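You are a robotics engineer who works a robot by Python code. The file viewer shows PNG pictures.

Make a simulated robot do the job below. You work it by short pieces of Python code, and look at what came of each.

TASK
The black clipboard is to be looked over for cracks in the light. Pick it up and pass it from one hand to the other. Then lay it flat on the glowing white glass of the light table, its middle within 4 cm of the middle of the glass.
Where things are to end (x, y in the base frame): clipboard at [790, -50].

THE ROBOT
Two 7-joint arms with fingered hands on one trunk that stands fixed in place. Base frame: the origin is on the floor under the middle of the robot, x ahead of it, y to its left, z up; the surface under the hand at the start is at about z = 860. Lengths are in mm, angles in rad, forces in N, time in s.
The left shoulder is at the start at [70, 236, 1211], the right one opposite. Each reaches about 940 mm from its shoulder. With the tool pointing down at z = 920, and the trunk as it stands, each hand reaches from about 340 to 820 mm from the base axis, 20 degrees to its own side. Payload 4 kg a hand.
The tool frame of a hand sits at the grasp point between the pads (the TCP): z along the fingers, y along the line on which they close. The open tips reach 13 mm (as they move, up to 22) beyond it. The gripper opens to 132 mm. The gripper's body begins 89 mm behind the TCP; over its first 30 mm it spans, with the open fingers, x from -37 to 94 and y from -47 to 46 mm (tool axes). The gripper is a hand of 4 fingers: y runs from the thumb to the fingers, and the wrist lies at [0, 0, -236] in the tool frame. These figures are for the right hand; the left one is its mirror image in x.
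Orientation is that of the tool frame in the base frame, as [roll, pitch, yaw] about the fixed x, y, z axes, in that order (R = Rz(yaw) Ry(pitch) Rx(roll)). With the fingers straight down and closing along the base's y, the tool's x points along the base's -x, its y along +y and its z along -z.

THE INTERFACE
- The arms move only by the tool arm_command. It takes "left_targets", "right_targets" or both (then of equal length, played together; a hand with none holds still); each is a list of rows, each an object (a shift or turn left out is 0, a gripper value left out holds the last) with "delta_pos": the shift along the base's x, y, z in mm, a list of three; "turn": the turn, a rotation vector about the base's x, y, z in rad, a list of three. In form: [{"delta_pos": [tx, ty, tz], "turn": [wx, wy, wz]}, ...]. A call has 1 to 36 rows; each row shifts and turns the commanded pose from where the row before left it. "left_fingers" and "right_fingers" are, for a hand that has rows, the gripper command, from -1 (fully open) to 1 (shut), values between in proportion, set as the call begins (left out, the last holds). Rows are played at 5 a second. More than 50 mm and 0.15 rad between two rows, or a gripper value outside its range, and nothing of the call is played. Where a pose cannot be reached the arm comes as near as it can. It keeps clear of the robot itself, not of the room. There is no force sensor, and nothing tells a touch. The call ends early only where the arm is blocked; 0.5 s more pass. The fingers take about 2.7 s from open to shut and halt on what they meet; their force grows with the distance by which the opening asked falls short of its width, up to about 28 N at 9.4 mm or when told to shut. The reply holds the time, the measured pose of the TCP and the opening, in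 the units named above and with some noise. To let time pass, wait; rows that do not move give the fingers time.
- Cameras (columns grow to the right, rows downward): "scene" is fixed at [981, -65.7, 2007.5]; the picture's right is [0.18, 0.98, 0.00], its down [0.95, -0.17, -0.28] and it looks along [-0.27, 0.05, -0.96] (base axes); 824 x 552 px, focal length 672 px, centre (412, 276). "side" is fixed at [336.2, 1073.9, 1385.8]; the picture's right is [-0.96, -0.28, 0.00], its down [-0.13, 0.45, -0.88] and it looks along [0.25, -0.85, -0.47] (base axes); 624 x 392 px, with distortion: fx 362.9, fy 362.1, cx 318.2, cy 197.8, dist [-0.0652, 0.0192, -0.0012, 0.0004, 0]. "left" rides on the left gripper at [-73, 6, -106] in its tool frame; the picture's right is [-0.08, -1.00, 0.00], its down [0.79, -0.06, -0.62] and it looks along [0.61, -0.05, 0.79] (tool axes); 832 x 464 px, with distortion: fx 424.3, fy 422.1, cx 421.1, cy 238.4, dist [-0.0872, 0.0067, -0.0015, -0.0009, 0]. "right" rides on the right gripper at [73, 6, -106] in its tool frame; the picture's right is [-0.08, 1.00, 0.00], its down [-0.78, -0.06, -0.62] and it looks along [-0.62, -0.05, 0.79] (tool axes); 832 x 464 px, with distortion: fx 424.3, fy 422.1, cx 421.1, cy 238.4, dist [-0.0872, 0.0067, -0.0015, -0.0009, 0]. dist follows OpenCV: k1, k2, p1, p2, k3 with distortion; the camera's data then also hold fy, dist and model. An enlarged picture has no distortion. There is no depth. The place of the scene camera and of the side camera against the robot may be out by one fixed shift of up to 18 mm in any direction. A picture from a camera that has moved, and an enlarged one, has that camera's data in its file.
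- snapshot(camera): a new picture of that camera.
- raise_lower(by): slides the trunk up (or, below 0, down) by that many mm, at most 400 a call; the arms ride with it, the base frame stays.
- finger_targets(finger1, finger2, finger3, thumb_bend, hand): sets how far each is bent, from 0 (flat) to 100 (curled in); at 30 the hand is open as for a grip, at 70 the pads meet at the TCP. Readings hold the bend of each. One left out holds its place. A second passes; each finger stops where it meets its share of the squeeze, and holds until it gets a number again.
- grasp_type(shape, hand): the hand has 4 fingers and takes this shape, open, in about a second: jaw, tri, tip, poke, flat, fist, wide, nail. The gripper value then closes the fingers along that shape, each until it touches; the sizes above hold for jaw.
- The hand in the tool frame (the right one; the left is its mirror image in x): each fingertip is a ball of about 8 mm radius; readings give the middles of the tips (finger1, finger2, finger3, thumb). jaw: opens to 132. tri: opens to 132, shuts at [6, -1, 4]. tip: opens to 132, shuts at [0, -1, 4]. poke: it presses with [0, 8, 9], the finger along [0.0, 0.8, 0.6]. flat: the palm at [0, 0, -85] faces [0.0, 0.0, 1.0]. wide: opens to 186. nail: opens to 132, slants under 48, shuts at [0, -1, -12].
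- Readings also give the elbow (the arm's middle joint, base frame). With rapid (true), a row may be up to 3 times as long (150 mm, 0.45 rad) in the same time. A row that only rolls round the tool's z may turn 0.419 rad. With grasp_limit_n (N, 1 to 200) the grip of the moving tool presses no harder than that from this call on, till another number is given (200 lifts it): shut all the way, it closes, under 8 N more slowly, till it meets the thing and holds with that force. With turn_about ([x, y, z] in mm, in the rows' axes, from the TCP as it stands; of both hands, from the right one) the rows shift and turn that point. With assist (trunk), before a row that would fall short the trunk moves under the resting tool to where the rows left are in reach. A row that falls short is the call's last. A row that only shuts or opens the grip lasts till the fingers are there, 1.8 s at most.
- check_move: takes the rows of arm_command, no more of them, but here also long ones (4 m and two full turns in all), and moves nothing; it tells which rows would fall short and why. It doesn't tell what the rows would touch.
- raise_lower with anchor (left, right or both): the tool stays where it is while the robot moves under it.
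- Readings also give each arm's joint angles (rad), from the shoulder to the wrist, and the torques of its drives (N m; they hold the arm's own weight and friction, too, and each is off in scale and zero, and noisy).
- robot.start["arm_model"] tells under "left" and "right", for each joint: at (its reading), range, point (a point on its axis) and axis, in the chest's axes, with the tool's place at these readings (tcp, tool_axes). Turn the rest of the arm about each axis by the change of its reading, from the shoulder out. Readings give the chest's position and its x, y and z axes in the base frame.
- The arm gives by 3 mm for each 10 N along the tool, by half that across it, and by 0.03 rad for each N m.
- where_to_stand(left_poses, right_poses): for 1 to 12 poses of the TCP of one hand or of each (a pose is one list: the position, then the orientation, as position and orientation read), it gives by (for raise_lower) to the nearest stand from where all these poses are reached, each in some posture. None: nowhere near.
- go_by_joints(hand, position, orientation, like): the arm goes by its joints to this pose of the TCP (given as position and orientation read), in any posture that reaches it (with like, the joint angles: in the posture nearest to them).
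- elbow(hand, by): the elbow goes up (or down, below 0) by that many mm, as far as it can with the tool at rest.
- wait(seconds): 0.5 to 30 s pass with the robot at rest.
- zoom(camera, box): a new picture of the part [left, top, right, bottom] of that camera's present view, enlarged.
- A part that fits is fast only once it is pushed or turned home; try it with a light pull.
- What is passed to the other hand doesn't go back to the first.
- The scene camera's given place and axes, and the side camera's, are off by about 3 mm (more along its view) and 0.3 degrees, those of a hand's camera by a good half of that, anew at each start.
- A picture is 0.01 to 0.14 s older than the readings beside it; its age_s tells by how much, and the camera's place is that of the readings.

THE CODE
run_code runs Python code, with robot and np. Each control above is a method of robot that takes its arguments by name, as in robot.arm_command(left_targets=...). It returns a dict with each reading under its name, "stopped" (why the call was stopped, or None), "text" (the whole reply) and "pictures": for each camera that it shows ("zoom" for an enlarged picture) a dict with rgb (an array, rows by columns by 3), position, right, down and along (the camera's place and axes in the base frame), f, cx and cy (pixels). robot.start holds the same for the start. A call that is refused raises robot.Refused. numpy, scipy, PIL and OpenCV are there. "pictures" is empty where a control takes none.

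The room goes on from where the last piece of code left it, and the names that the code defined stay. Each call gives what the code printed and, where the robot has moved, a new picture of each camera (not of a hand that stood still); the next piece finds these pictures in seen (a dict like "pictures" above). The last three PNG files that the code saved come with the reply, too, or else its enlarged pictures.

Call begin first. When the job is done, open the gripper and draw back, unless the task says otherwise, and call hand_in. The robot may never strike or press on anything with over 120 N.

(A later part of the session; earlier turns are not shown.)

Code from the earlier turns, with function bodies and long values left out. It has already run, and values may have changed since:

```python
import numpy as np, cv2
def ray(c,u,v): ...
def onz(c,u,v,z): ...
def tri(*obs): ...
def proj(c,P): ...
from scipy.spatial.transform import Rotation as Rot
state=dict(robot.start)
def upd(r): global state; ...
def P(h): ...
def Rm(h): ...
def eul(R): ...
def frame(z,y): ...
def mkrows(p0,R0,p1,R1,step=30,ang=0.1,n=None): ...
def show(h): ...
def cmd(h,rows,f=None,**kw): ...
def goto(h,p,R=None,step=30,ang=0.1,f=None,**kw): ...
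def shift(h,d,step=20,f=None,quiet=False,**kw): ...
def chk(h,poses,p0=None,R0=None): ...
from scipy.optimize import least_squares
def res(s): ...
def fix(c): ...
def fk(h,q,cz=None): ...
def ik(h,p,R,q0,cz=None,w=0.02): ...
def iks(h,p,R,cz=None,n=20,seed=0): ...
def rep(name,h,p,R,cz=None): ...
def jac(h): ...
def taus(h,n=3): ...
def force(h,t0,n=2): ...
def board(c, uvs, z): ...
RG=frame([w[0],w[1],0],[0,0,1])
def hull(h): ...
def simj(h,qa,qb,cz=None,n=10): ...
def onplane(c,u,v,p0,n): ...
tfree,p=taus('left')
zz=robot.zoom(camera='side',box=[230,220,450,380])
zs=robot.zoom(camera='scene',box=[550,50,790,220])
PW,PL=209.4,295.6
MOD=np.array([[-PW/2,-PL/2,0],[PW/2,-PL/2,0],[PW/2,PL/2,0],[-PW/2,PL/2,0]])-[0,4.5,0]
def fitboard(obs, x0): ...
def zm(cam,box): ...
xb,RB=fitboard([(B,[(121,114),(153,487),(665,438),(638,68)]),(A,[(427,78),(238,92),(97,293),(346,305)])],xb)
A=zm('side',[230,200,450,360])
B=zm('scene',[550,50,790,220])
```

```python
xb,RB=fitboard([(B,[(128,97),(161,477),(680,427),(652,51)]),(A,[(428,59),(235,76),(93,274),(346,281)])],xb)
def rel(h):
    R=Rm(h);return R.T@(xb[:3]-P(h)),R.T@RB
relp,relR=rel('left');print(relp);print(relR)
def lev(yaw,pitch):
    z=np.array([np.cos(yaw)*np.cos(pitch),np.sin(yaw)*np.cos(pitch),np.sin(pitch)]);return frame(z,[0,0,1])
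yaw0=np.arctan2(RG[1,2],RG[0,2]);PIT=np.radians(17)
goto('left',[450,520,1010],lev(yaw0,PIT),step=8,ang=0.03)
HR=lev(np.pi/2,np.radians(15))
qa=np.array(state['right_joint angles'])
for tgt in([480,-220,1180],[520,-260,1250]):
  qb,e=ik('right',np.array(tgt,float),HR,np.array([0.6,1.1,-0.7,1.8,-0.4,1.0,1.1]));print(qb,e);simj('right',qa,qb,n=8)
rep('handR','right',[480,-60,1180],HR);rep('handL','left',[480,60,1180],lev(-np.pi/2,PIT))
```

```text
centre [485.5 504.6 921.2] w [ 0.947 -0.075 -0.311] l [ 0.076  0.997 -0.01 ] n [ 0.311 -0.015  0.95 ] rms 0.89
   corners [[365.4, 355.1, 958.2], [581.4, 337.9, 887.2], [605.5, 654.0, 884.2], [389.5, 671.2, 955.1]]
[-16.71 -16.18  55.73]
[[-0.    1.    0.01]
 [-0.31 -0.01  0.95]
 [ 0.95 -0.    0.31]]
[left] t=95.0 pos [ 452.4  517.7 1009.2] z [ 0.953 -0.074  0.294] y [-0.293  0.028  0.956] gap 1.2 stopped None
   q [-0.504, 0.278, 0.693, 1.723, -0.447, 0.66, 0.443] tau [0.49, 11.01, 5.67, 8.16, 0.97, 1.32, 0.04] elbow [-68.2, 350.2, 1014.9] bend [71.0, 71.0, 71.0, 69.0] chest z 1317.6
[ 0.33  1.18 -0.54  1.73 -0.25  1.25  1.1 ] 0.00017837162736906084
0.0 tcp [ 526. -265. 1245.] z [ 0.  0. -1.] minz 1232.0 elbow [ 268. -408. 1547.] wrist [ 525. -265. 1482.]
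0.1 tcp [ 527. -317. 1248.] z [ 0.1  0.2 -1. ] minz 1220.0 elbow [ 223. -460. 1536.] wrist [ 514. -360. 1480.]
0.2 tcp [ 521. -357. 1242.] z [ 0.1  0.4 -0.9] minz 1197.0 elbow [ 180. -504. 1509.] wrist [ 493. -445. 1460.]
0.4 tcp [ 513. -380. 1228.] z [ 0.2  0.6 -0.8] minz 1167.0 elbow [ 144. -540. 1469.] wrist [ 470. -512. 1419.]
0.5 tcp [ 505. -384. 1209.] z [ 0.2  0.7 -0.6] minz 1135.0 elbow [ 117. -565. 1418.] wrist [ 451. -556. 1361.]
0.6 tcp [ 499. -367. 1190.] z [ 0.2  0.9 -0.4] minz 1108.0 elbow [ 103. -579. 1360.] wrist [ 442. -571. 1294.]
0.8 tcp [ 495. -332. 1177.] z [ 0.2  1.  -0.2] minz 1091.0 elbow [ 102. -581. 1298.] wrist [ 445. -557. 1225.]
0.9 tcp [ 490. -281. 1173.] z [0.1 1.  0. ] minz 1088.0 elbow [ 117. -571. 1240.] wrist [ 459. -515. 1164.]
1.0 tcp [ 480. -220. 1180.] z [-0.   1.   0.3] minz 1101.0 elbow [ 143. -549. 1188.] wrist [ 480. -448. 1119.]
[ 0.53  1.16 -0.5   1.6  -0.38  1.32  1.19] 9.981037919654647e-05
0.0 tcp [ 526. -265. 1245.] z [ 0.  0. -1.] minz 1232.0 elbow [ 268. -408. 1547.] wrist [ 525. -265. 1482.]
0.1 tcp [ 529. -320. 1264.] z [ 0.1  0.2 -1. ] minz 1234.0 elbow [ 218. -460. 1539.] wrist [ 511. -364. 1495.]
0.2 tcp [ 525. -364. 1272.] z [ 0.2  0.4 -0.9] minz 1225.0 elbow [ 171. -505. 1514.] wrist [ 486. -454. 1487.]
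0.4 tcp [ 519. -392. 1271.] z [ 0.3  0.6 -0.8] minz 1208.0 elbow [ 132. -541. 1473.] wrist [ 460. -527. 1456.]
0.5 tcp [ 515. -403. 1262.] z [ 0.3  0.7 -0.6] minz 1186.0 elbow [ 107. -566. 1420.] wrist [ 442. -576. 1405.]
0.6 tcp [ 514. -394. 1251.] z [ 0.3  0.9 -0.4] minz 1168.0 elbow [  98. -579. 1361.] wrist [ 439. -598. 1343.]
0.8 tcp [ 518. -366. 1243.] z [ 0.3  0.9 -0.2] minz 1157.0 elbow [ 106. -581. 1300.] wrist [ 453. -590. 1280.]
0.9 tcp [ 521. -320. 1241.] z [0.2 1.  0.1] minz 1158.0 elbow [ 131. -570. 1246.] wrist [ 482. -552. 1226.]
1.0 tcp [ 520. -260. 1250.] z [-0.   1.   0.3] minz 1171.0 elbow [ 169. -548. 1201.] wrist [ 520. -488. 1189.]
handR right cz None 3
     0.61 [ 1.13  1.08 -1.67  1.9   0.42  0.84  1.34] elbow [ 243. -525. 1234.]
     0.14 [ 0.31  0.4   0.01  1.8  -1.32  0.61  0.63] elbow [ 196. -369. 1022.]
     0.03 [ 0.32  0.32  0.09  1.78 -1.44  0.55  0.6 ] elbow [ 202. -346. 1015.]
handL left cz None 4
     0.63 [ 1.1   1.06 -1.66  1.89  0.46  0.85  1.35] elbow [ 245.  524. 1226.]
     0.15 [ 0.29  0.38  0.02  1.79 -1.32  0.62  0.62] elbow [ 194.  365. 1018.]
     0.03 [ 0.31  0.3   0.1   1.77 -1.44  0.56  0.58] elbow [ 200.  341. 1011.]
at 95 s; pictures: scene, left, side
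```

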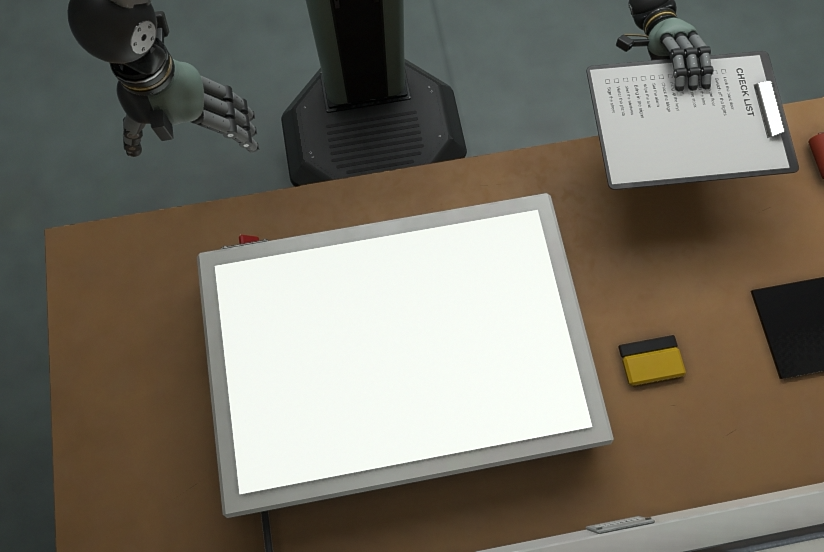

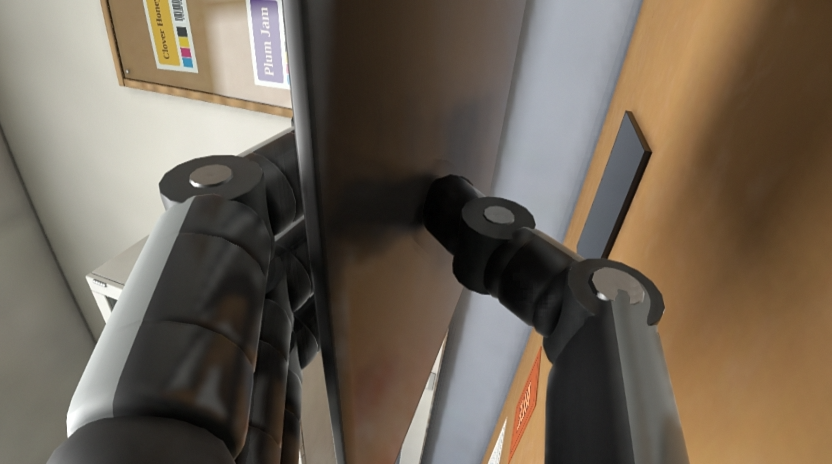

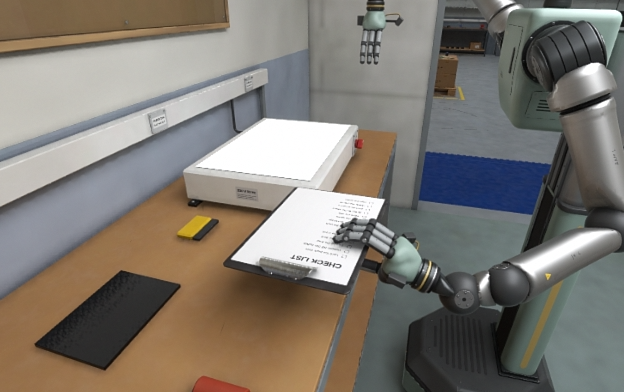

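```python
Ra=robot.zoom(camera='right',box=[320,10,620,180])['pictures']['zoom']
Sa=zm('scene',[180,210,330,310]); Sb=zm('side',[280,150,380,230])
qb,e=ik('right',np.array([540,-270,1220.]),HR,np.array([0.6,1.1,-0.7,1.8,-0.4,1.0,1.1]));print(qb,e)
try:
    r=upd(robot.go_by_joints(hand='right',position=[540,-270,1220],orientation=eul(HR),like=qb.tolist()));show('right')
except robot.Refused as e: print('refused',e)
wayL=[([470,500,1120],lev(yaw0,PIT)),([510,400,1150],lev(-0.5,PIT)),([545,230,1150],lev(-1.05,PIT)),([550,60,1150],lev(-np.pi/2,PIT))]
chk('left',wayL)
```

```text
[ 0.66  1.14 -0.69  1.47 -0.39  1.39  1.11] 0.00021324853784905585
refused it found no way there; nothing moved
every row is in reach
left fingertips at the last pose, as now bent (base frame): [[525.0, 60.0, 1160.0], [548.0, 59.0, 1160.0], [571.0, 59.0, 1160.0], [548.0, 56.0, 1145.0]]
at 95 s; pictures: scene, side, 130_zoom.png, 131_zoom.png, 132_zoom.png
```

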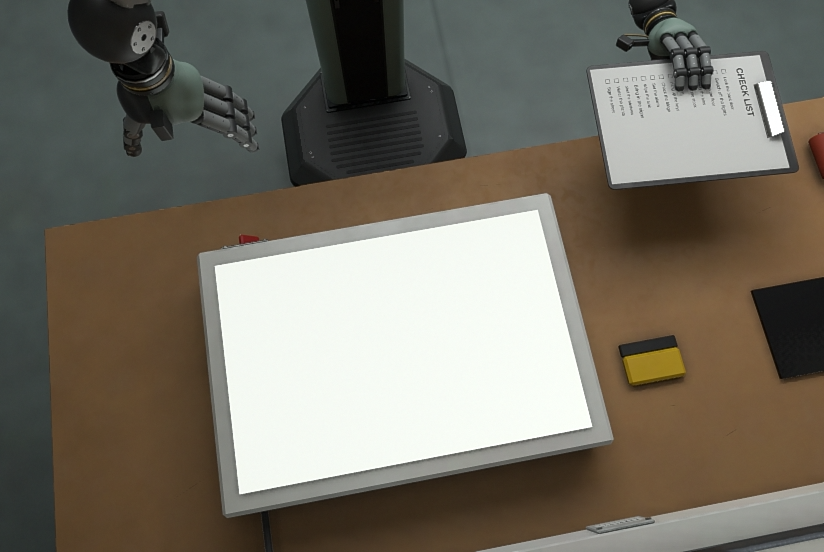

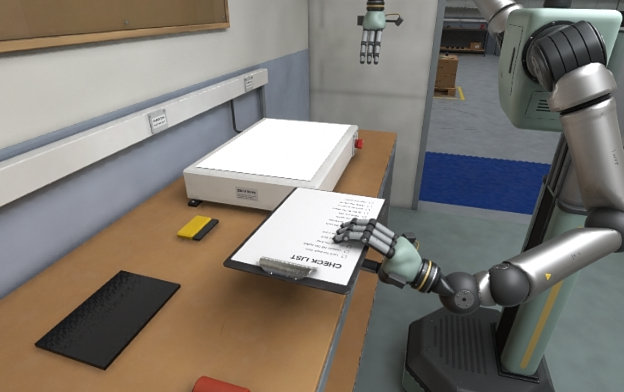

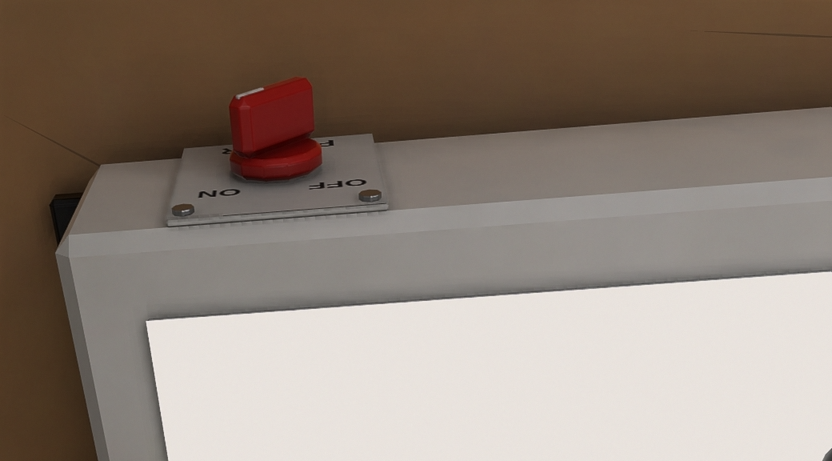

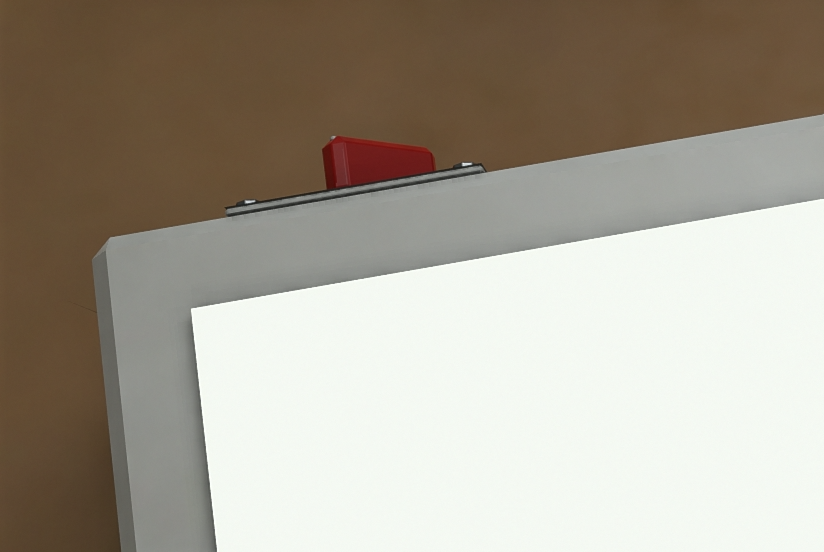

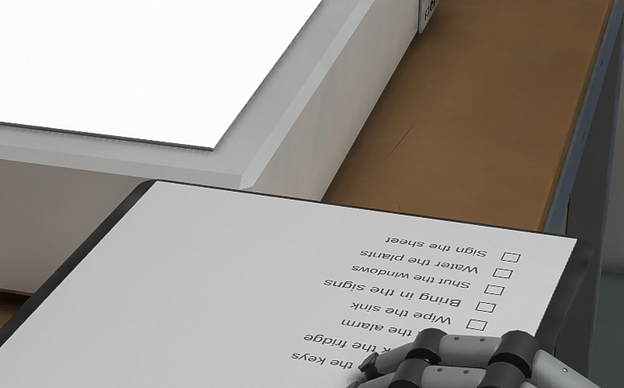

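```python
print('glass corner',tri((Ra,146,321),(Sa,191,309)))
print('frame top corner',tri((Ra,70,257),(Sa,110,238)))
print('chamfer low',onz(Ra,70,235,963),onz(Ra,830,177,963),'frame top',onz(Ra,830,197,970),'glass',onz(Ra,830,272,974))
print('side', onz(Sb,213,148,974),onz(Sb,242,175,970),onz(Sb,252,187,963))
print('knob',tri((Ra,237,96),(Sa,333,137)))
for tgt in([540,-270,1220],[480,-330,1180],[460,-330,1120]):
    chk('right',[(tgt,HR)])
    qb,e=ik('right',np.array(tgt,float),HR,np.array([0.6,1.1,-0.7,1.8,-0.4,1.0,1.1]));print(qb,e);simj('right',qa,qb,n=5)
```

```text
glass corner (array([ 609.73, -319.89,  973.35]), [0.8, 0.8])
frame top corner (array([ 583.87, -341.66,  974.81]), [1.5, 1.5])
chamfer low [ 580.35 -344.35  963.  ] [580.89 -80.28 963.  ] frame top [585.33 -82.   970.  ] glass [610.26 -77.84 974.  ]
side [607.29 220.41 974.  ] [583.94 241.38 970.  ] [578.39 240.63 963.  ]
knob (array([ 546.59, -281.52,  929.71]), [1.0, 1.0])
right hand would fall short: row 1 (row 1: joint 1 at its end (1 is at the shoulder); short by 5.0 mm and 0.349 rad; another posture of the arm reaches the last pose; with assist the robot looks for a place from which the rows are in reach)
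right fingertips at the last pose, as now bent (base frame): [[515.0, -285.0, 1293.0], [538.0, -285.0, 1293.0], [561.0, -285.0, 1293.0], [538.0, -247.0, 1149.0]]
[ 0.66  1.14 -0.69  1.47 -0.39  1.39  1.11] 0.00021324853784905585
0.0 tcp [ 526. -265. 1245.] z [ 0.  0. -1.] minz 1232.0 elbow [ 268. -408. 1547.] wrist [ 525. -265. 1482.]
0.2 tcp [ 528. -363. 1276.] z [ 0.1  0.3 -0.9] minz 1235.0 elbow [ 183. -490. 1527.] wrist [ 493. -436. 1498.]
0.4 tcp [ 517. -424. 1272.] z [ 0.3  0.6 -0.7] minz 1205.0 elbow [ 118. -549. 1460.] wrist [ 447. -568. 1445.]
0.6 tcp [ 516. -430. 1245.] z [ 0.4  0.8 -0.4] minz 1162.0 elbow [  95. -579. 1366.] wrist [ 431. -629. 1340.]
0.8 tcp [ 529. -375. 1220.] z [ 0.3  1.  -0. ] minz 1135.0 elbow [ 122. -576. 1271.] wrist [ 467. -603. 1229.]
1.0 tcp [ 540. -270. 1220.] z [0.  1.  0.3] minz 1141.0 elbow [ 190. -541. 1203.] wrist [ 540. -498. 1159.]
right hand would fall short: row 1 (row 1: joint 1 at its end (1 is at the shoulder); short by 17.0 mm and 0.314 rad; another posture of the arm reaches the last pose; with assist the robot looks for a place from which the rows are in reach)
right fingertips at the last pose, as now bent (base frame): [[455.0, -345.0, 1253.0], [478.0, -345.0, 1253.0], [501.0, -345.0, 1253.0], [478.0, -307.0, 1109.0]]
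[ 0.35  1.26 -0.52  1.49 -0.36  1.54  1.03] 0.00018241386633351152
0.0 tcp [ 526. -265. 1245.] z [ 0.  0. -1.] minz 1232.0 elbow [ 268. -408. 1547.] wrist [ 525. -265. 1482.]
0.2 tcp [ 525. -342. 1262.] z [ 0.1  0.3 -0.9] minz 1221.0 elbow [ 198. -483. 1526.] wrist [ 506. -420. 1484.]
0.4 tcp [ 513. -396. 1258.] z [ 0.2  0.6 -0.7] minz 1192.0 elbow [ 139. -541. 1470.] wrist [ 467. -546. 1435.]
0.6 tcp [ 498. -415. 1236.] z [ 0.2  0.9 -0.4] minz 1154.0 elbow [ 104. -574. 1389.] wrist [ 439. -619. 1339.]
0.8 tcp [ 488. -392. 1205.] z [ 0.2  1.  -0.1] minz 1119.0 elbow [ 104. -581. 1298.] wrist [ 443. -623. 1222.]
1.0 tcp [ 480. -330. 1180.] z [-0.   1.   0.3] minz 1101.0 elbow [ 137. -560. 1214.] wrist [ 480. -558. 1119.]
right hand would fall short: row 1 (row 1: joint 1 at its end (1 is at the shoulder); short by 30.0 mm and 0.349 rad; another posture of the arm reaches the last pose; with assist the robot looks for a place from which the rows are in reach)
right fingertips at the last pose, as now bent (base frame): [[435.0, -345.0, 1193.0], [458.0, -345.0, 1193.0], [481.0, -345.0, 1193.0], [458.0, -307.0, 1049.0]]
[ 0.34  1.26 -0.69  1.44 -0.28  1.59  0.93] 0.000152655654861968
0.0 tcp [ 526. -265. 1245.] z [ 0.  0. -1.] minz 1232.0 elbow [ 268. -408. 1547.] wrist [ 525. -265. 1482.]
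0.2 tcp [ 525. -350. 1254.] z [ 0.1  0.3 -0.9] minz 1213.0 elbow [ 199. -484. 1525.] wrist [ 508. -428. 1476.]
0.4 tcp [ 510. -410. 1240.] z [ 0.2  0.6 -0.7] minz 1173.0 elbow [ 139. -542. 1468.] wrist [ 467. -561. 1416.]
0.6 tcp [ 490. -429. 1203.] z [ 0.2  0.9 -0.4] minz 1121.0 elbow [ 105. -575. 1385.] wrist [ 433. -634. 1306.]
0.8 tcp [ 475. -401. 1158.] z [ 0.2  1.  -0.1] minz 1072.0 elbow [ 103. -581. 1293.] wrist [ 431. -632. 1174.]
1.0 tcp [ 460. -330. 1120.] z [0.  1.  0.3] minz 1041.0 elbow [ 135. -559. 1208.] wrist [ 460. -558. 1059.]
at 95 s; pictures: scene, side
```

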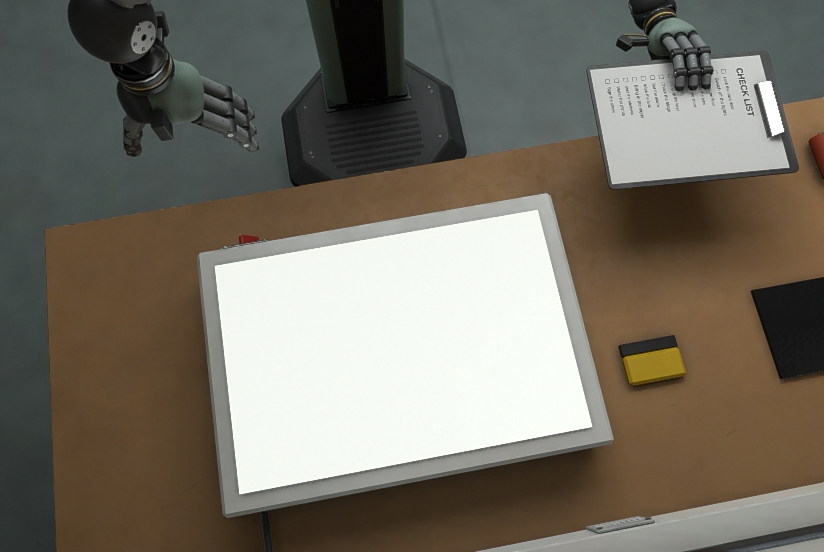

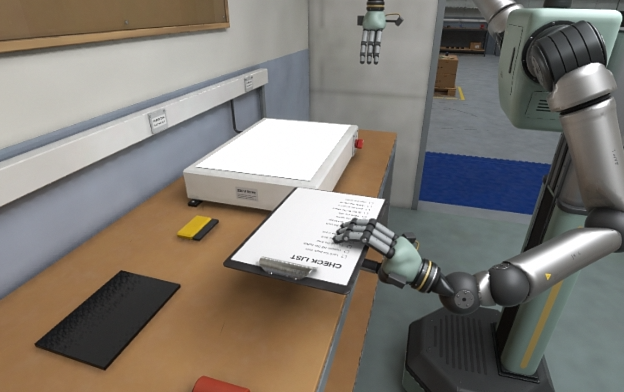

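```python
qb,e=ik('right',np.array([480,-270,1220.]),HR,np.array([0.4,1.2,-0.55,1.7,-0.3,1.3,1.1]));print(qb,e)
qa=np.array(state['right_joint angles'])
for s in(0.35,0.7,1.0):
    q=qa*(1-s)+qb*s;p,R,_=fk('right',q)
    try:
        r=upd(robot.go_by_joints(hand='right',position=p.tolist(),orientation=eul(R),like=q.tolist()));print(q);show('right')
    except robot.Refused as e: print('refused',s,e);break
show('left')
```

```text
[ 0.25  1.23 -0.35  1.69 -0.27  1.35  1.2 ] 0.00020094613620602733
[-0.33  2.09  0.45  1.67 -1.03  0.94  0.97]
[right] t=97.4 pos [ 518.2 -361.6 1250.2] z [ 0.164  0.545 -0.822] y [0.236 0.787 0.569] gap 132.0 stopped None
   q [-0.311, 2.087, 0.443, 1.679, -1.037, 0.941, 0.974] tau [11.66, 11.74, 8.73, -1.97, 0.84, 0.28, 0.05] elbow [154.3, -531.8, 1480.9] bend [30.0, 30.0, 30.0, 30.0] chest z 1313.9
[-0.02  1.63  0.02  1.68 -0.62  1.16  1.09]
[right] t=99.1 pos [ 497.5 -356.3 1220.7] z [ 0.221  0.934 -0.28 ] y [0.15  0.251 0.956] gap 132.0 stopped None
   q [-0.112, 1.585, 0.175, 1.679, -0.742, 1.143, 1.03] tau [9.72, 15.06, 10.14, 1.42, 1.26, 0.44, 0.06] elbow [102.6, -583.7, 1321.4] bend [30.0, 30.0, 30.0, 30.0] chest z 1313.1
refused 1.0 it found no way there; nothing moved
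[left] t=99.1 pos [ 451.8  517.8 1011.1] z [ 0.953 -0.074  0.294] y [-0.293  0.026  0.956] gap 1.0 stopped None
   q [-0.504, 0.279, 0.695, 1.73, -0.447, 0.653, 0.449] tau [0.2, 9.47, 5.21, 8.02, 1.0, 1.36, 0.03] elbow [-67.8, 350.9, 1012.7] bend [71.0, 71.0, 71.0, 69.0] chest z 1313.1
at 99 s; pictures: scene, right, side
```

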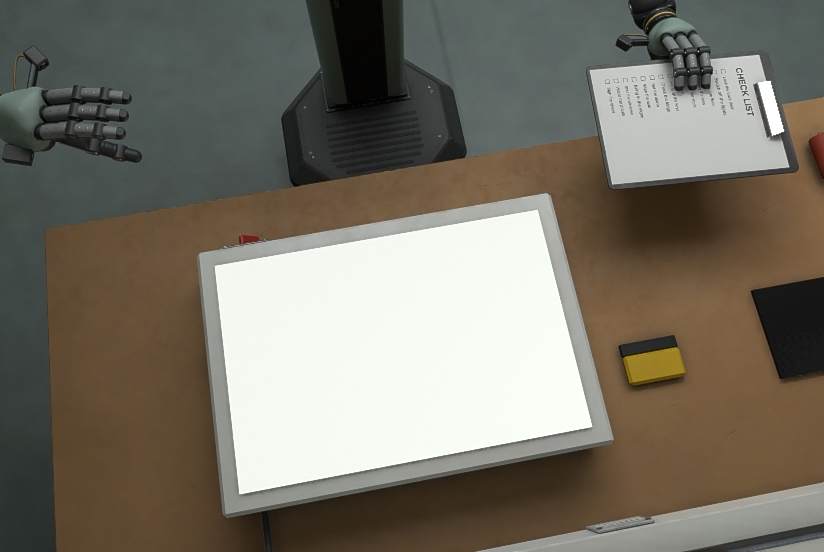

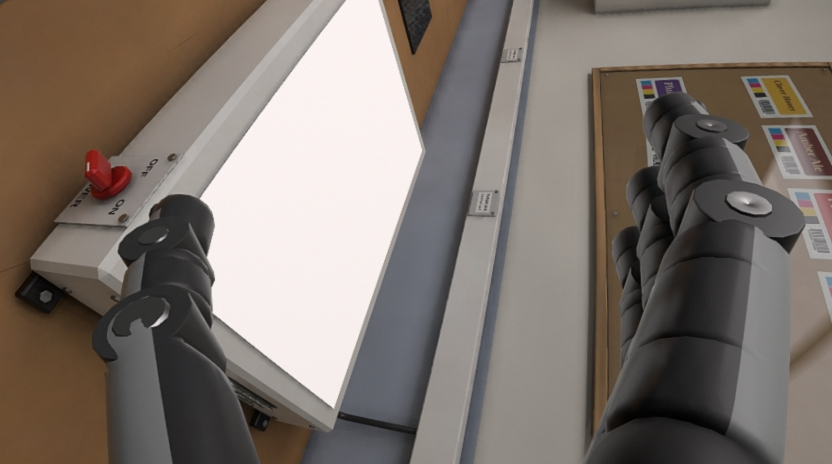

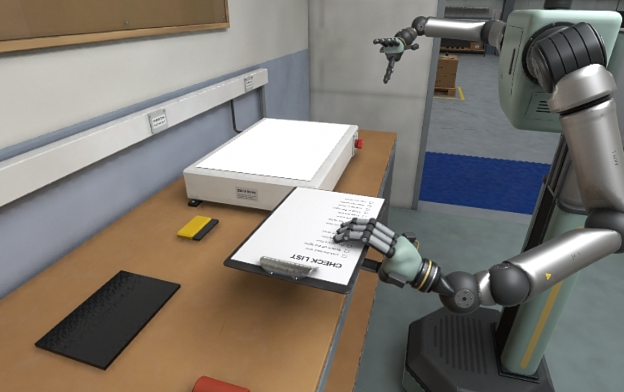

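```python
wayR=[([540,-220,1160],HR),([550,-60,1150],HR),([540,-70,1150],lev(1.0,0.26)),([550,-60,1130],lev(0.5,0.26)),([560,-50,1100],lev(0,0.26)),([560,-50,1060],lev(0,0)),([560,-50,976],lev(0,0)),([470,-50,976],lev(0,0))]
chk('right',wayR)
rep('place','right',[560,-50,976],lev(0,0))
rep('place','right',[560,-50,976],lev(0.35,0))
```

```text
right hand would fall short: row 1, 2, 3, 4, 5, 6, 7, 8 (row 1: joint 1 at its end (1 is at the shoulder); short by 75.0 mm and 0.297 rad; another posture of the arm reaches the last pose; with assist the robot looks for a place from which the rows are in reach)
right fingertips at the last pose, as now bent (base frame): [[476.0, -27.0, 1050.0], [476.0, -50.0, 1050.0], [476.0, -73.0, 1050.0], [474.0, -50.0, 901.0]]
place right cz None 7
     0.54 [-0.08  0.14 -0.85  1.85  0.86 -0.1  -0.07] elbow [  61. -263.  966.]
     0.36 [-0.25 -0.04 -0.6   1.88  0.57 -0.01 -0.21] elbow [   9. -203.  971.]
     0.05 [ 1.5   0.07 -2.51  1.89 -0.28 -1.92  2.78] elbow [ 413. -242. 1264.]
place right cz None 10
     0.56 [-0.07  0.43 -0.76  1.95  0.46 -0.14  0.22] elbow [  70. -361.  988.]
     0.55 [-0.19  0.27 -0.54  1.96  0.23 -0.11  0.1 ] elbow [  29. -313.  975.]
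     0.46 [-0.29  0.06 -0.32  1.96 -0.02 -0.1  -0.03] elbow [  -3. -248.  972.]
at 99 s; pictures: scene, side
```

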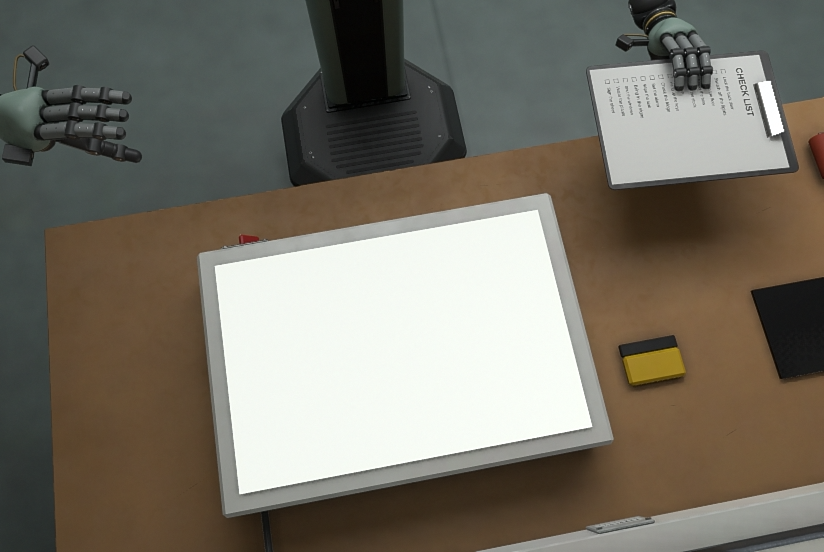

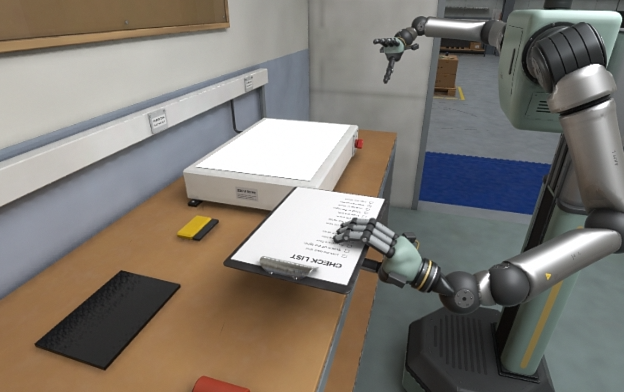

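```python
qa=np.array(state['right_joint angles'])
for tgt,R in[([520,-200,1190],lev(1.35,0.15)),([520,-180,1190],lev(1.2,0.1)),([540,-220,1190],lev(0.9,0.1))]:
    qb,e=ik('right',np.array(tgt,float),R,np.array([0.55,1.05,-0.75,1.9,-0.3,0.9,1.1]));print(qb,e);simj('right',qa,qb,n=4)
    try:
        r=upd(robot.go_by_joints(hand='right',position=tgt,orientation=eul(R),like=qb.tolist()));show('right');break
    except robot.Refused as e: print('refused',e)
chk('right',wayR)
```

```text
[ 0.38  1.25 -0.6   1.86 -0.1   0.92  1.21] 0.00017403095824857303
0.0 tcp [ 494. -358. 1223.] z [ 0.2  0.9 -0.3] minz 1138.0 elbow [ 100. -584. 1320.] wrist [ 442. -578. 1289.]
0.2 tcp [ 504. -333. 1201.] z [ 0.2  1.  -0.2] minz 1115.0 elbow [  99. -583. 1289.] wrist [ 446. -558. 1246.]
0.5 tcp [ 513. -297. 1187.] z [ 0.3  1.  -0.1] minz 1101.0 elbow [ 106. -579. 1259.] wrist [ 453. -525. 1208.]
0.8 tcp [ 519. -251. 1183.] z [0.2 1.  0. ] minz 1099.0 elbow [ 120. -572. 1231.] wrist [ 461. -480. 1177.]
1.0 tcp [ 520. -200. 1190.] z [0.2 1.  0.1] minz 1108.0 elbow [ 139. -561. 1207.] wrist [ 469. -428. 1155.]
refused it found no way there; nothing moved
[ 0.35  1.34 -0.65  2.02  0.04  0.66  1.24] 0.00027442933818682064
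0.0 tcp [ 494. -358. 1223.] z [ 0.2  0.9 -0.3] minz 1138.0 elbow [ 100. -584. 1320.] wrist [ 442. -578. 1289.]
0.2 tcp [ 507. -324. 1193.] z [ 0.3  0.9 -0.2] minz 1107.0 elbow [  99. -584. 1296.] wrist [ 445. -545. 1248.]
0.5 tcp [ 517. -280. 1177.] z [ 0.3  0.9 -0.2] minz 1091.0 elbow [ 103. -581. 1273.] wrist [ 446. -502. 1213.]
0.8 tcp [ 522. -230. 1176.] z [ 0.3  0.9 -0. ] minz 1091.0 elbow [ 112. -577. 1250.] wrist [ 443. -452. 1185.]
1.0 tcp [ 520. -180. 1190.] z [0.4 0.9 0.1] minz 1107.0 elbow [ 125. -570. 1230.] wrist [ 435. -399. 1166.]
[right] t=101.0 pos [ 520.1 -180.6 1189.3] z [0.363 0.926 0.099] y [-0.035 -0.092  0.995] gap 132.0 stopped None
   q [0.295, 1.344, -0.602, 2.035, 0.04, 0.656, 1.232] tau [10.36, 10.97, 9.59, 4.78, 1.83, 0.16, 0.05] elbow [125.0, -569.0, 1231.1] bend [30.0, 30.0, 30.0, 30.0] chest z 1316.2
every row is in reach
right fingertips at the last pose, as now bent (base frame): [[475.0, -26.0, 1051.0], [475.0, -49.0, 1051.0], [475.0, -72.0, 1051.0], [474.0, -49.0, 902.0]]
at 101 s; pictures: scene, right, side
```

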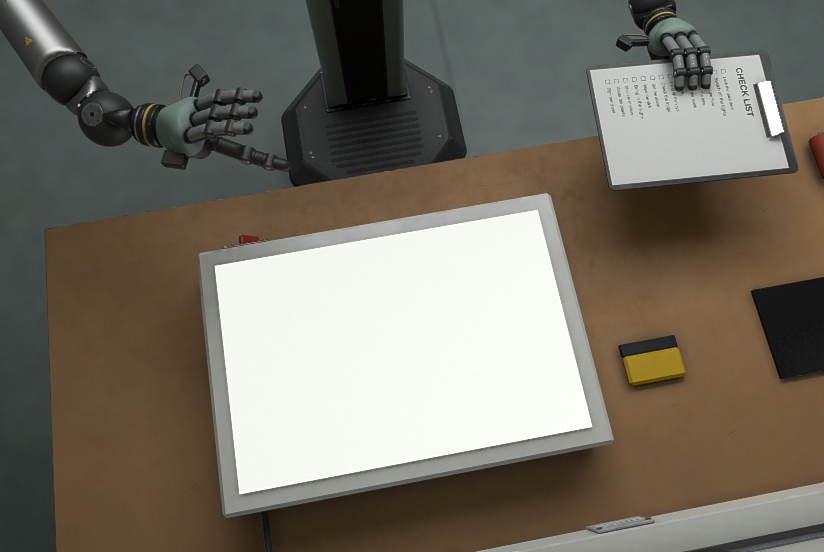

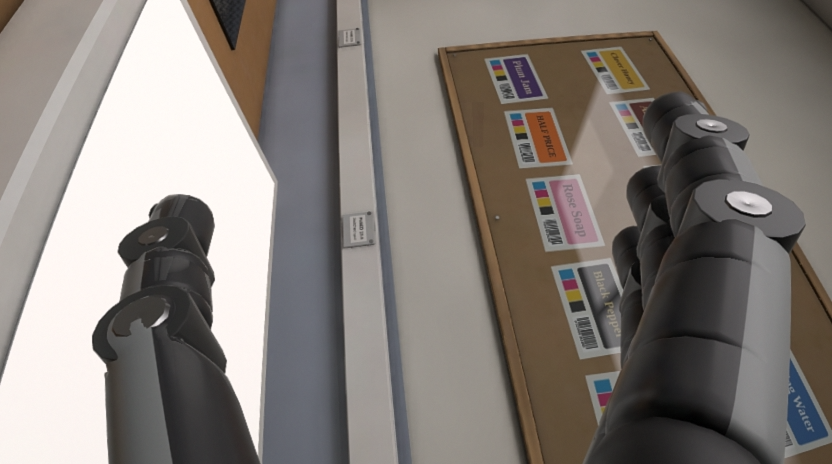

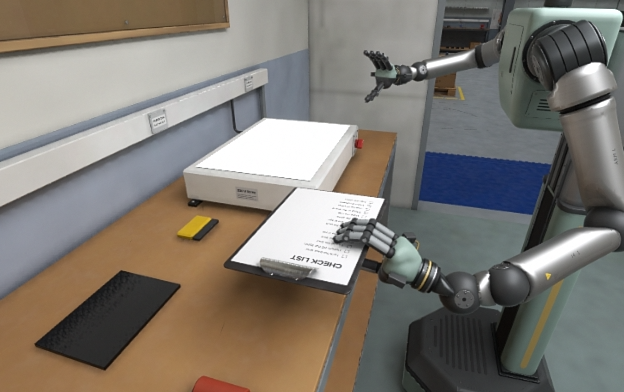

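```python
goto('right',[545,-225,1155],HR,step=20,ang=0.08,f=0.1)
for p,R in wayL[:2]:
    r=goto('left',p,R,step=18,ang=0.05)
    if r['stopped']:break
```

```text
[right] t=102.6 pos [ 545.5 -224.8 1153.6] z [-0.007  0.966  0.26 ] y [ 0.002 -0.26   0.966] gap 67.3 stopped None
   q [0.684, 1.066, -0.866, 1.464, -0.286, 1.342, 1.058] tau [14.75, 9.36, 9.53, 4.85, 1.19, 0.28, 0.13] elbow [204.5, -529.0, 1177.5] bend [51.0, 51.0, 51.0, 48.0] chest z 1309.7
[left] t=104.7 pos [ 468.5  500.7 1119.5] z [ 0.953 -0.067  0.296] y [-0.296  0.018  0.955] gap 0.9 stopped None
   q [-0.497, 0.265, 0.799, 2.044, -0.459, 0.377, 0.618] tau [0.18, 10.71, 5.62, 8.57, 1.42, 1.15, 0.03] elbow [-69.1, 348.9, 1014.5] bend [71.0, 71.0, 71.0, 69.0] chest z 1309.7
[left] t=107.3 pos [ 511.4  399.3 1150.1] z [ 0.841 -0.459  0.285] y [-0.248  0.139  0.959] gap 0.7 stopped None
   q [-0.394, 0.489, 0.672, 2.002, -0.63, 0.506, 0.749] tau [3.99, 12.13, 6.16, 6.55, 1.75, 1.06, 0.01] elbow [-20.3, 417.6, 1028.7] bend [71.0, 71.0, 71.0, 69.0] chest z 1309.7
at 107 s; pictures: scene, right, left, side
```

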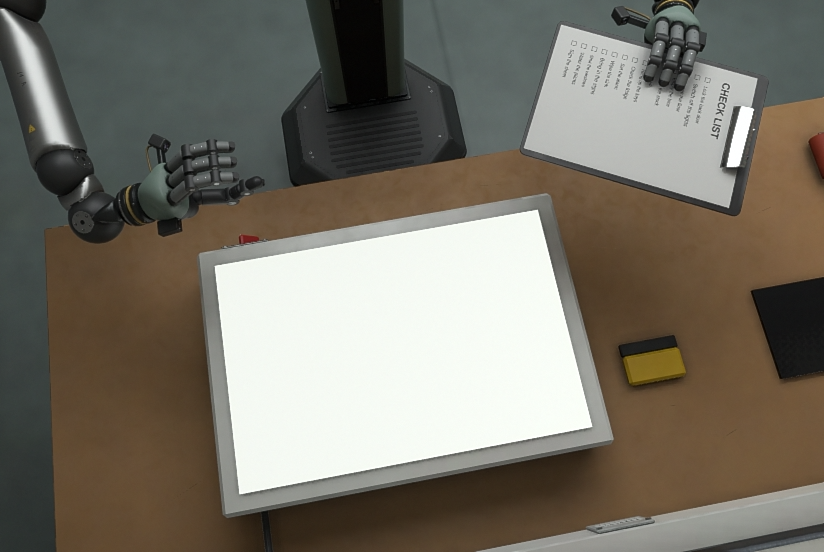

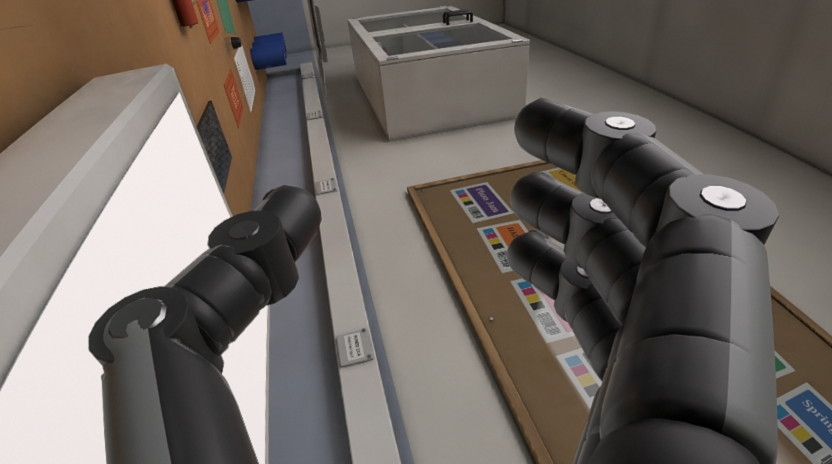

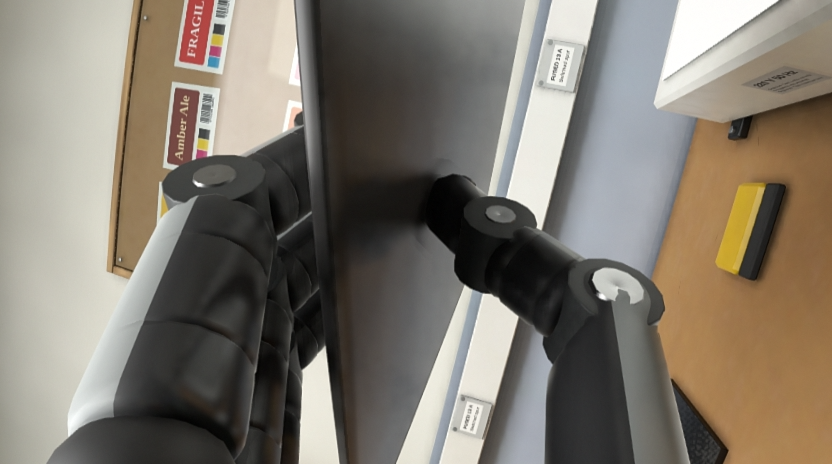

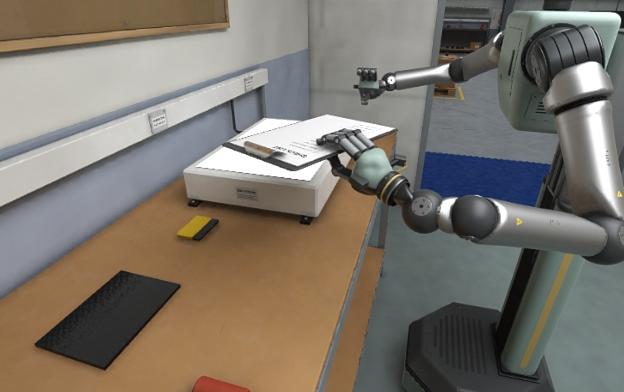

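```python
for p,R in wayL[2:]:
    r=goto('left',p,R,step=18,ang=0.05)
    if r['stopped']:break
show('right')
A=zm('side',[260,60,440,170]);B=zm('scene',[210,60,570,320])
```

```text
[left] t=110.1 pos [ 543.6  231.9 1150.8] z [ 0.473 -0.832  0.291] y [-0.148  0.251  0.957] gap 0.7 stopped None
   q [-0.035, 0.661, 0.209, 1.841, -0.794, 0.686, 0.728] tau [9.51, 11.97, 7.05, 6.59, 1.54, 1.08, 0.03] elbow [91.3, 453.5, 1038.9] bend [71.0, 71.0, 71.0, 69.0] chest z 1309.7
[left] t=112.9 pos [ 550.3   59.2 1150.2] z [ 0.001 -0.955  0.297] y [0.004 0.297 0.955] gap 0.7 stopped None
   q [0.513, 0.571, -0.377, 1.532, -1.011, 0.843, 0.607] tau [16.43, 6.08, 7.23, 5.77, 1.29, 1.14, -0.04] elbow [242.1, 412.7, 1067.8] bend [71.0, 71.0, 71.0, 69.0] chest z 1309.3
[right] t=112.9 pos [ 545.4 -225.  1153.7] z [-0.005  0.965  0.262] y [-0.001 -0.262  0.965] gap 58.6 stopped None
   q [0.679, 1.072, -0.859, 1.473, -0.284, 1.339, 1.059] tau [15.4, 9.14, 8.94, 4.48, 1.14, 0.37, 0.05] elbow [202.6, -528.1, 1176.6] bend [52.0, 52.0, 52.0, 52.0] chest z 1309.3
at 113 s; pictures: scene, left, side, 156_zoom.png, 157_zoom.png
```

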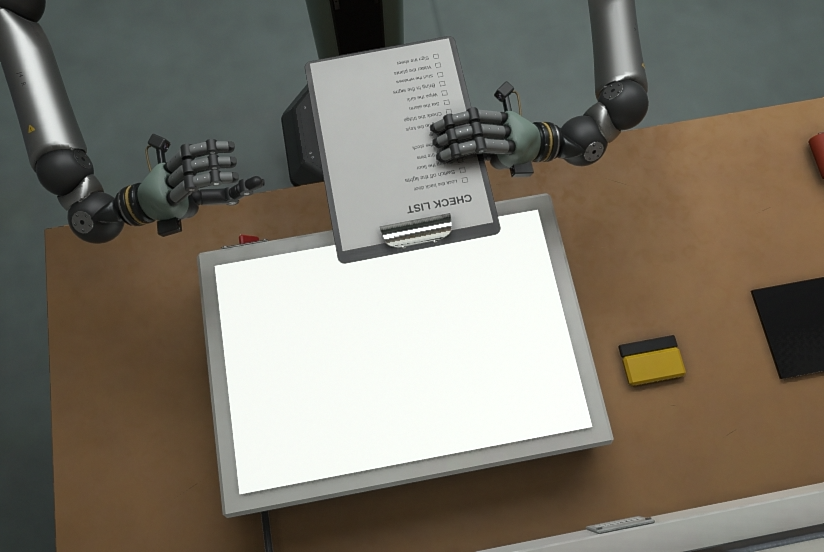

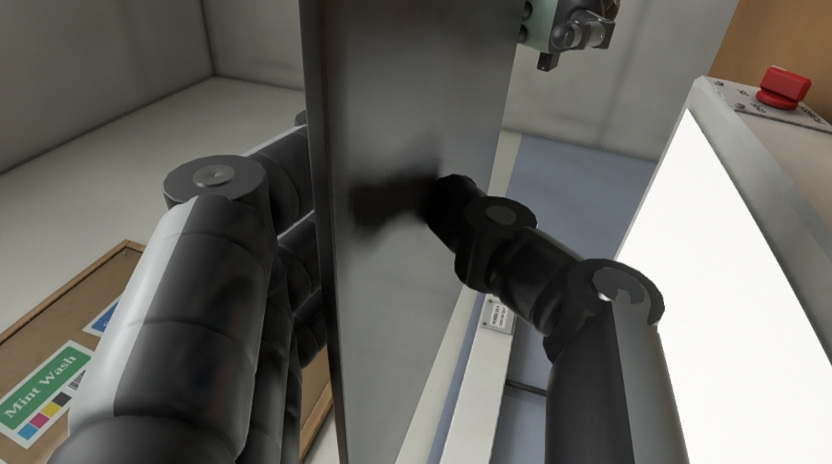

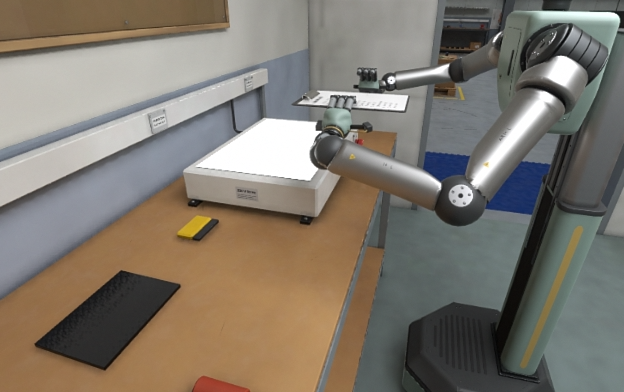

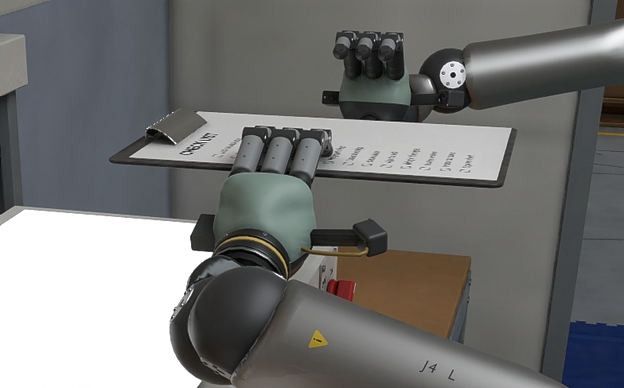

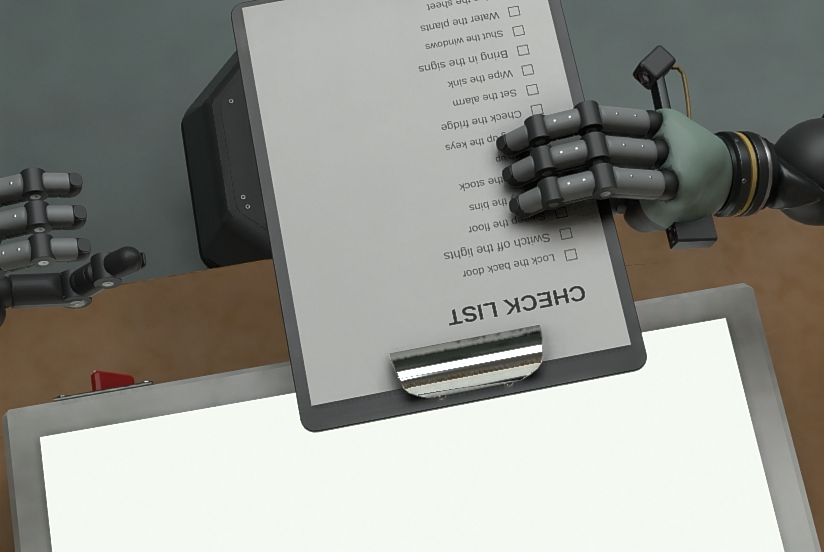

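```python
xp=P('left')+Rm('left')@relp;Rp=Rm('left')@relR;print('predicted',xp,Rp[:,2])
xb,RB=fitboard([(B,[None,(242,8),(311,406),(631,344)]),(A,[(497,181),(511,128),(196,111),(129,157)]),(fix(seen['scene']),[(449,38),(310,64),(342,252),(492,223)])],np.r_[xp,Rot.from_matrix(Rp).as_rotvec()])
print(rel('left'))
```

```text
predicted [ 533.6     1.18 1151.38] [ 0.01 -0.01  1.  ]
centre [ 537.1   -0.2 1152.3] w [ 0.01  -1.    -0.018] l [ 1.     0.01  -0.003] n [ 0.003 -0.018  1.   ] rms 1.33
   corners [[377.4, 112.1, 1154.7], [379.8, -115.8, 1150.7], [696.7, -112.5, 1149.8], [694.4, 115.4, 1153.8]]
(array([-13.23, -15.74,  57.3 ]), array([[ 0.01,  1.  , -0.  ],
       [-0.31,  0.  ,  0.95],
       [ 0.95, -0.01,  0.31]]))
at 113 s; pictures: none, as the robot has not moved
```

```python
HR2=lev(np.pi/2+0.005,np.radians(19))
GR=np.array([551,-66.5,1149.5])
chk('right',[(GR+[0,-85,0],HR2),(GR,HR2)])
goto('right',GR+[0,-85,0],HR2,step=15,ang=0.04)
upd(robot.wait(seconds=0.5));show('right');show('left')
```

```text
every row is in reach
right fingertips at the last pose, as now bent (base frame): [[527.0, -73.0, 1188.0], [550.0, -73.0, 1188.0], [573.0, -73.0, 1188.0], [550.0, -49.0, 1116.0]]
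[right] t=114.3 pos [ 550.3 -150.2 1152.7] z [-0.006  0.946  0.325] y [ 0.002 -0.325  0.946] gap 58.6 stopped None
   q [0.639, 0.939, -0.831, 1.538, -0.262, 1.201, 1.052] tau [15.47, 7.94, 9.26, 5.95, 1.34, 0.26, 0.11] elbow [223.3, -502.4, 1143.8] bend [52.0, 52.0, 52.0, 52.0] chest z 1309.3
[right] t=114.8 pos [ 550.3 -150.6 1152.5] z [-0.006  0.946  0.323] y [ 0.002 -0.323  0.946] gap 58.6 stopped None
   q [0.639, 0.941, -0.831, 1.538, -0.262, 1.201, 1.054] tau [15.75, 7.77, 9.1, 5.73, 1.26, 0.34, 0.08] elbow [223.3, -502.4, 1143.8] bend [52.0, 52.0, 52.0, 52.0] chest z 1309.3
[left] t=114.8 pos [ 550.8   59.4 1149.7] z [ 0.004 -0.955  0.297] y [0.005 0.297 0.955] gap 0.7 stopped None
   q [0.513, 0.571, -0.377, 1.532, -1.011, 0.843, 0.607] tau [17.02, 5.58, 7.26, 6.19, 1.21, 1.23, 0.02] elbow [241.8, 414.9, 1062.1] bend [71.0, 71.0, 71.0, 69.0] chest z 1309.3
at 115 s; pictures: scene, right, side
```

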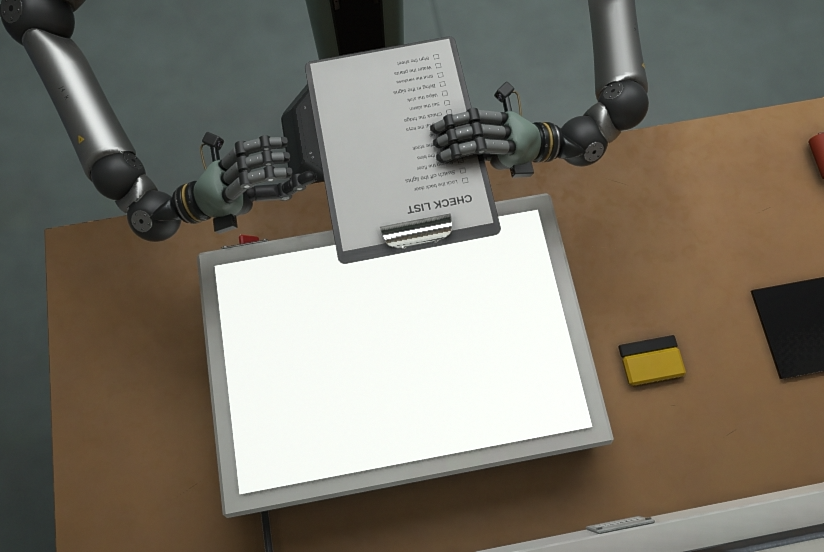

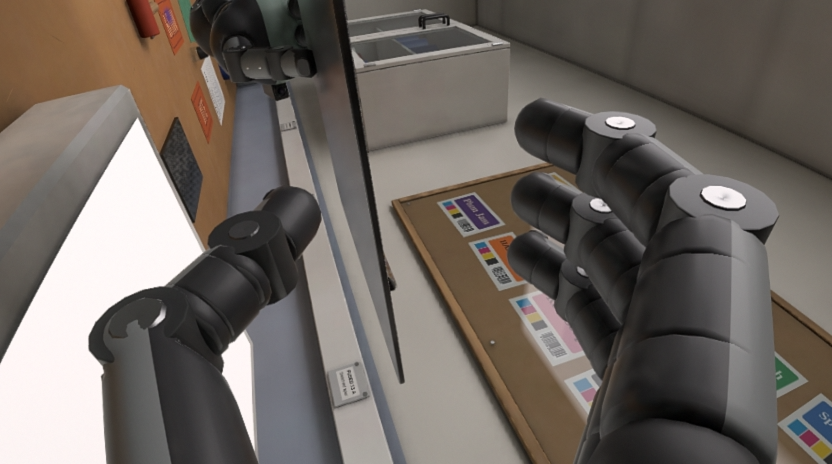

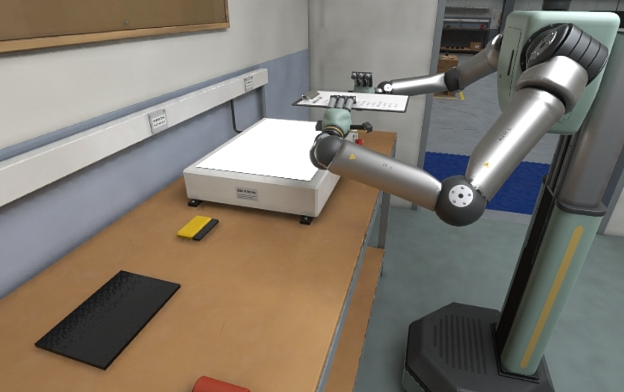

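```python
c=seen['right']
E=np.array([onplane(c,u,v,[0,-114,0],np.array([0,1.,0])) for u,v in[(344,30),(368,180),(391,310),(402,378)]]);print(E)
zmid=np.polyval(np.polyfit(E[:,0],E[:,2],1),551)+0.9;print('mid-plane at contact',zmid)
GR[2]=np.clip(zmid,1147,1153)
goto('right',GR,HR2,step=10,ang=0.04)
upd(robot.wait(seconds=0.5));show('right')
B=zm('scene',[260,90,540,260])
```

```text
[[ 502.49 -114.   1143.53]
 [ 555.28 -114.   1143.  ]
 [ 626.65 -114.   1142.96]
 [ 682.92 -114.   1142.21]]
mid-plane at contact 1144.0845276449338
[right] t=117.1 pos [ 550.2  -68.3 1147. ] z [-0.006  0.946  0.323] y [ 0.002 -0.323  0.946] gap 58.6 stopped None
   q [0.668, 0.817, -0.888, 1.59, -0.272, 1.03, 1.002] tau [16.31, 5.49, 8.99, 6.49, 1.43, 0.35, 0.1] elbow [246.1, -471.3, 1120.6] bend [52.0, 52.0, 52.0, 52.0] chest z 1309.3
[right] t=117.6 pos [ 551.4  -68.5 1146.3] z [-0.006  0.946  0.323] y [ 0.002 -0.323  0.946] gap 58.6 stopped None
   q [0.668, 0.817, -0.888, 1.588, -0.272, 1.031, 1.002] tau [17.02, 5.39, 8.88, 6.28, 1.36, 0.39, 0.07] elbow [246.1, -471.3, 1120.6] bend [52.0, 52.0, 52.0, 52.0] chest z 1309.3
at 118 s; pictures: scene, right, side, 165_zoom.png
```

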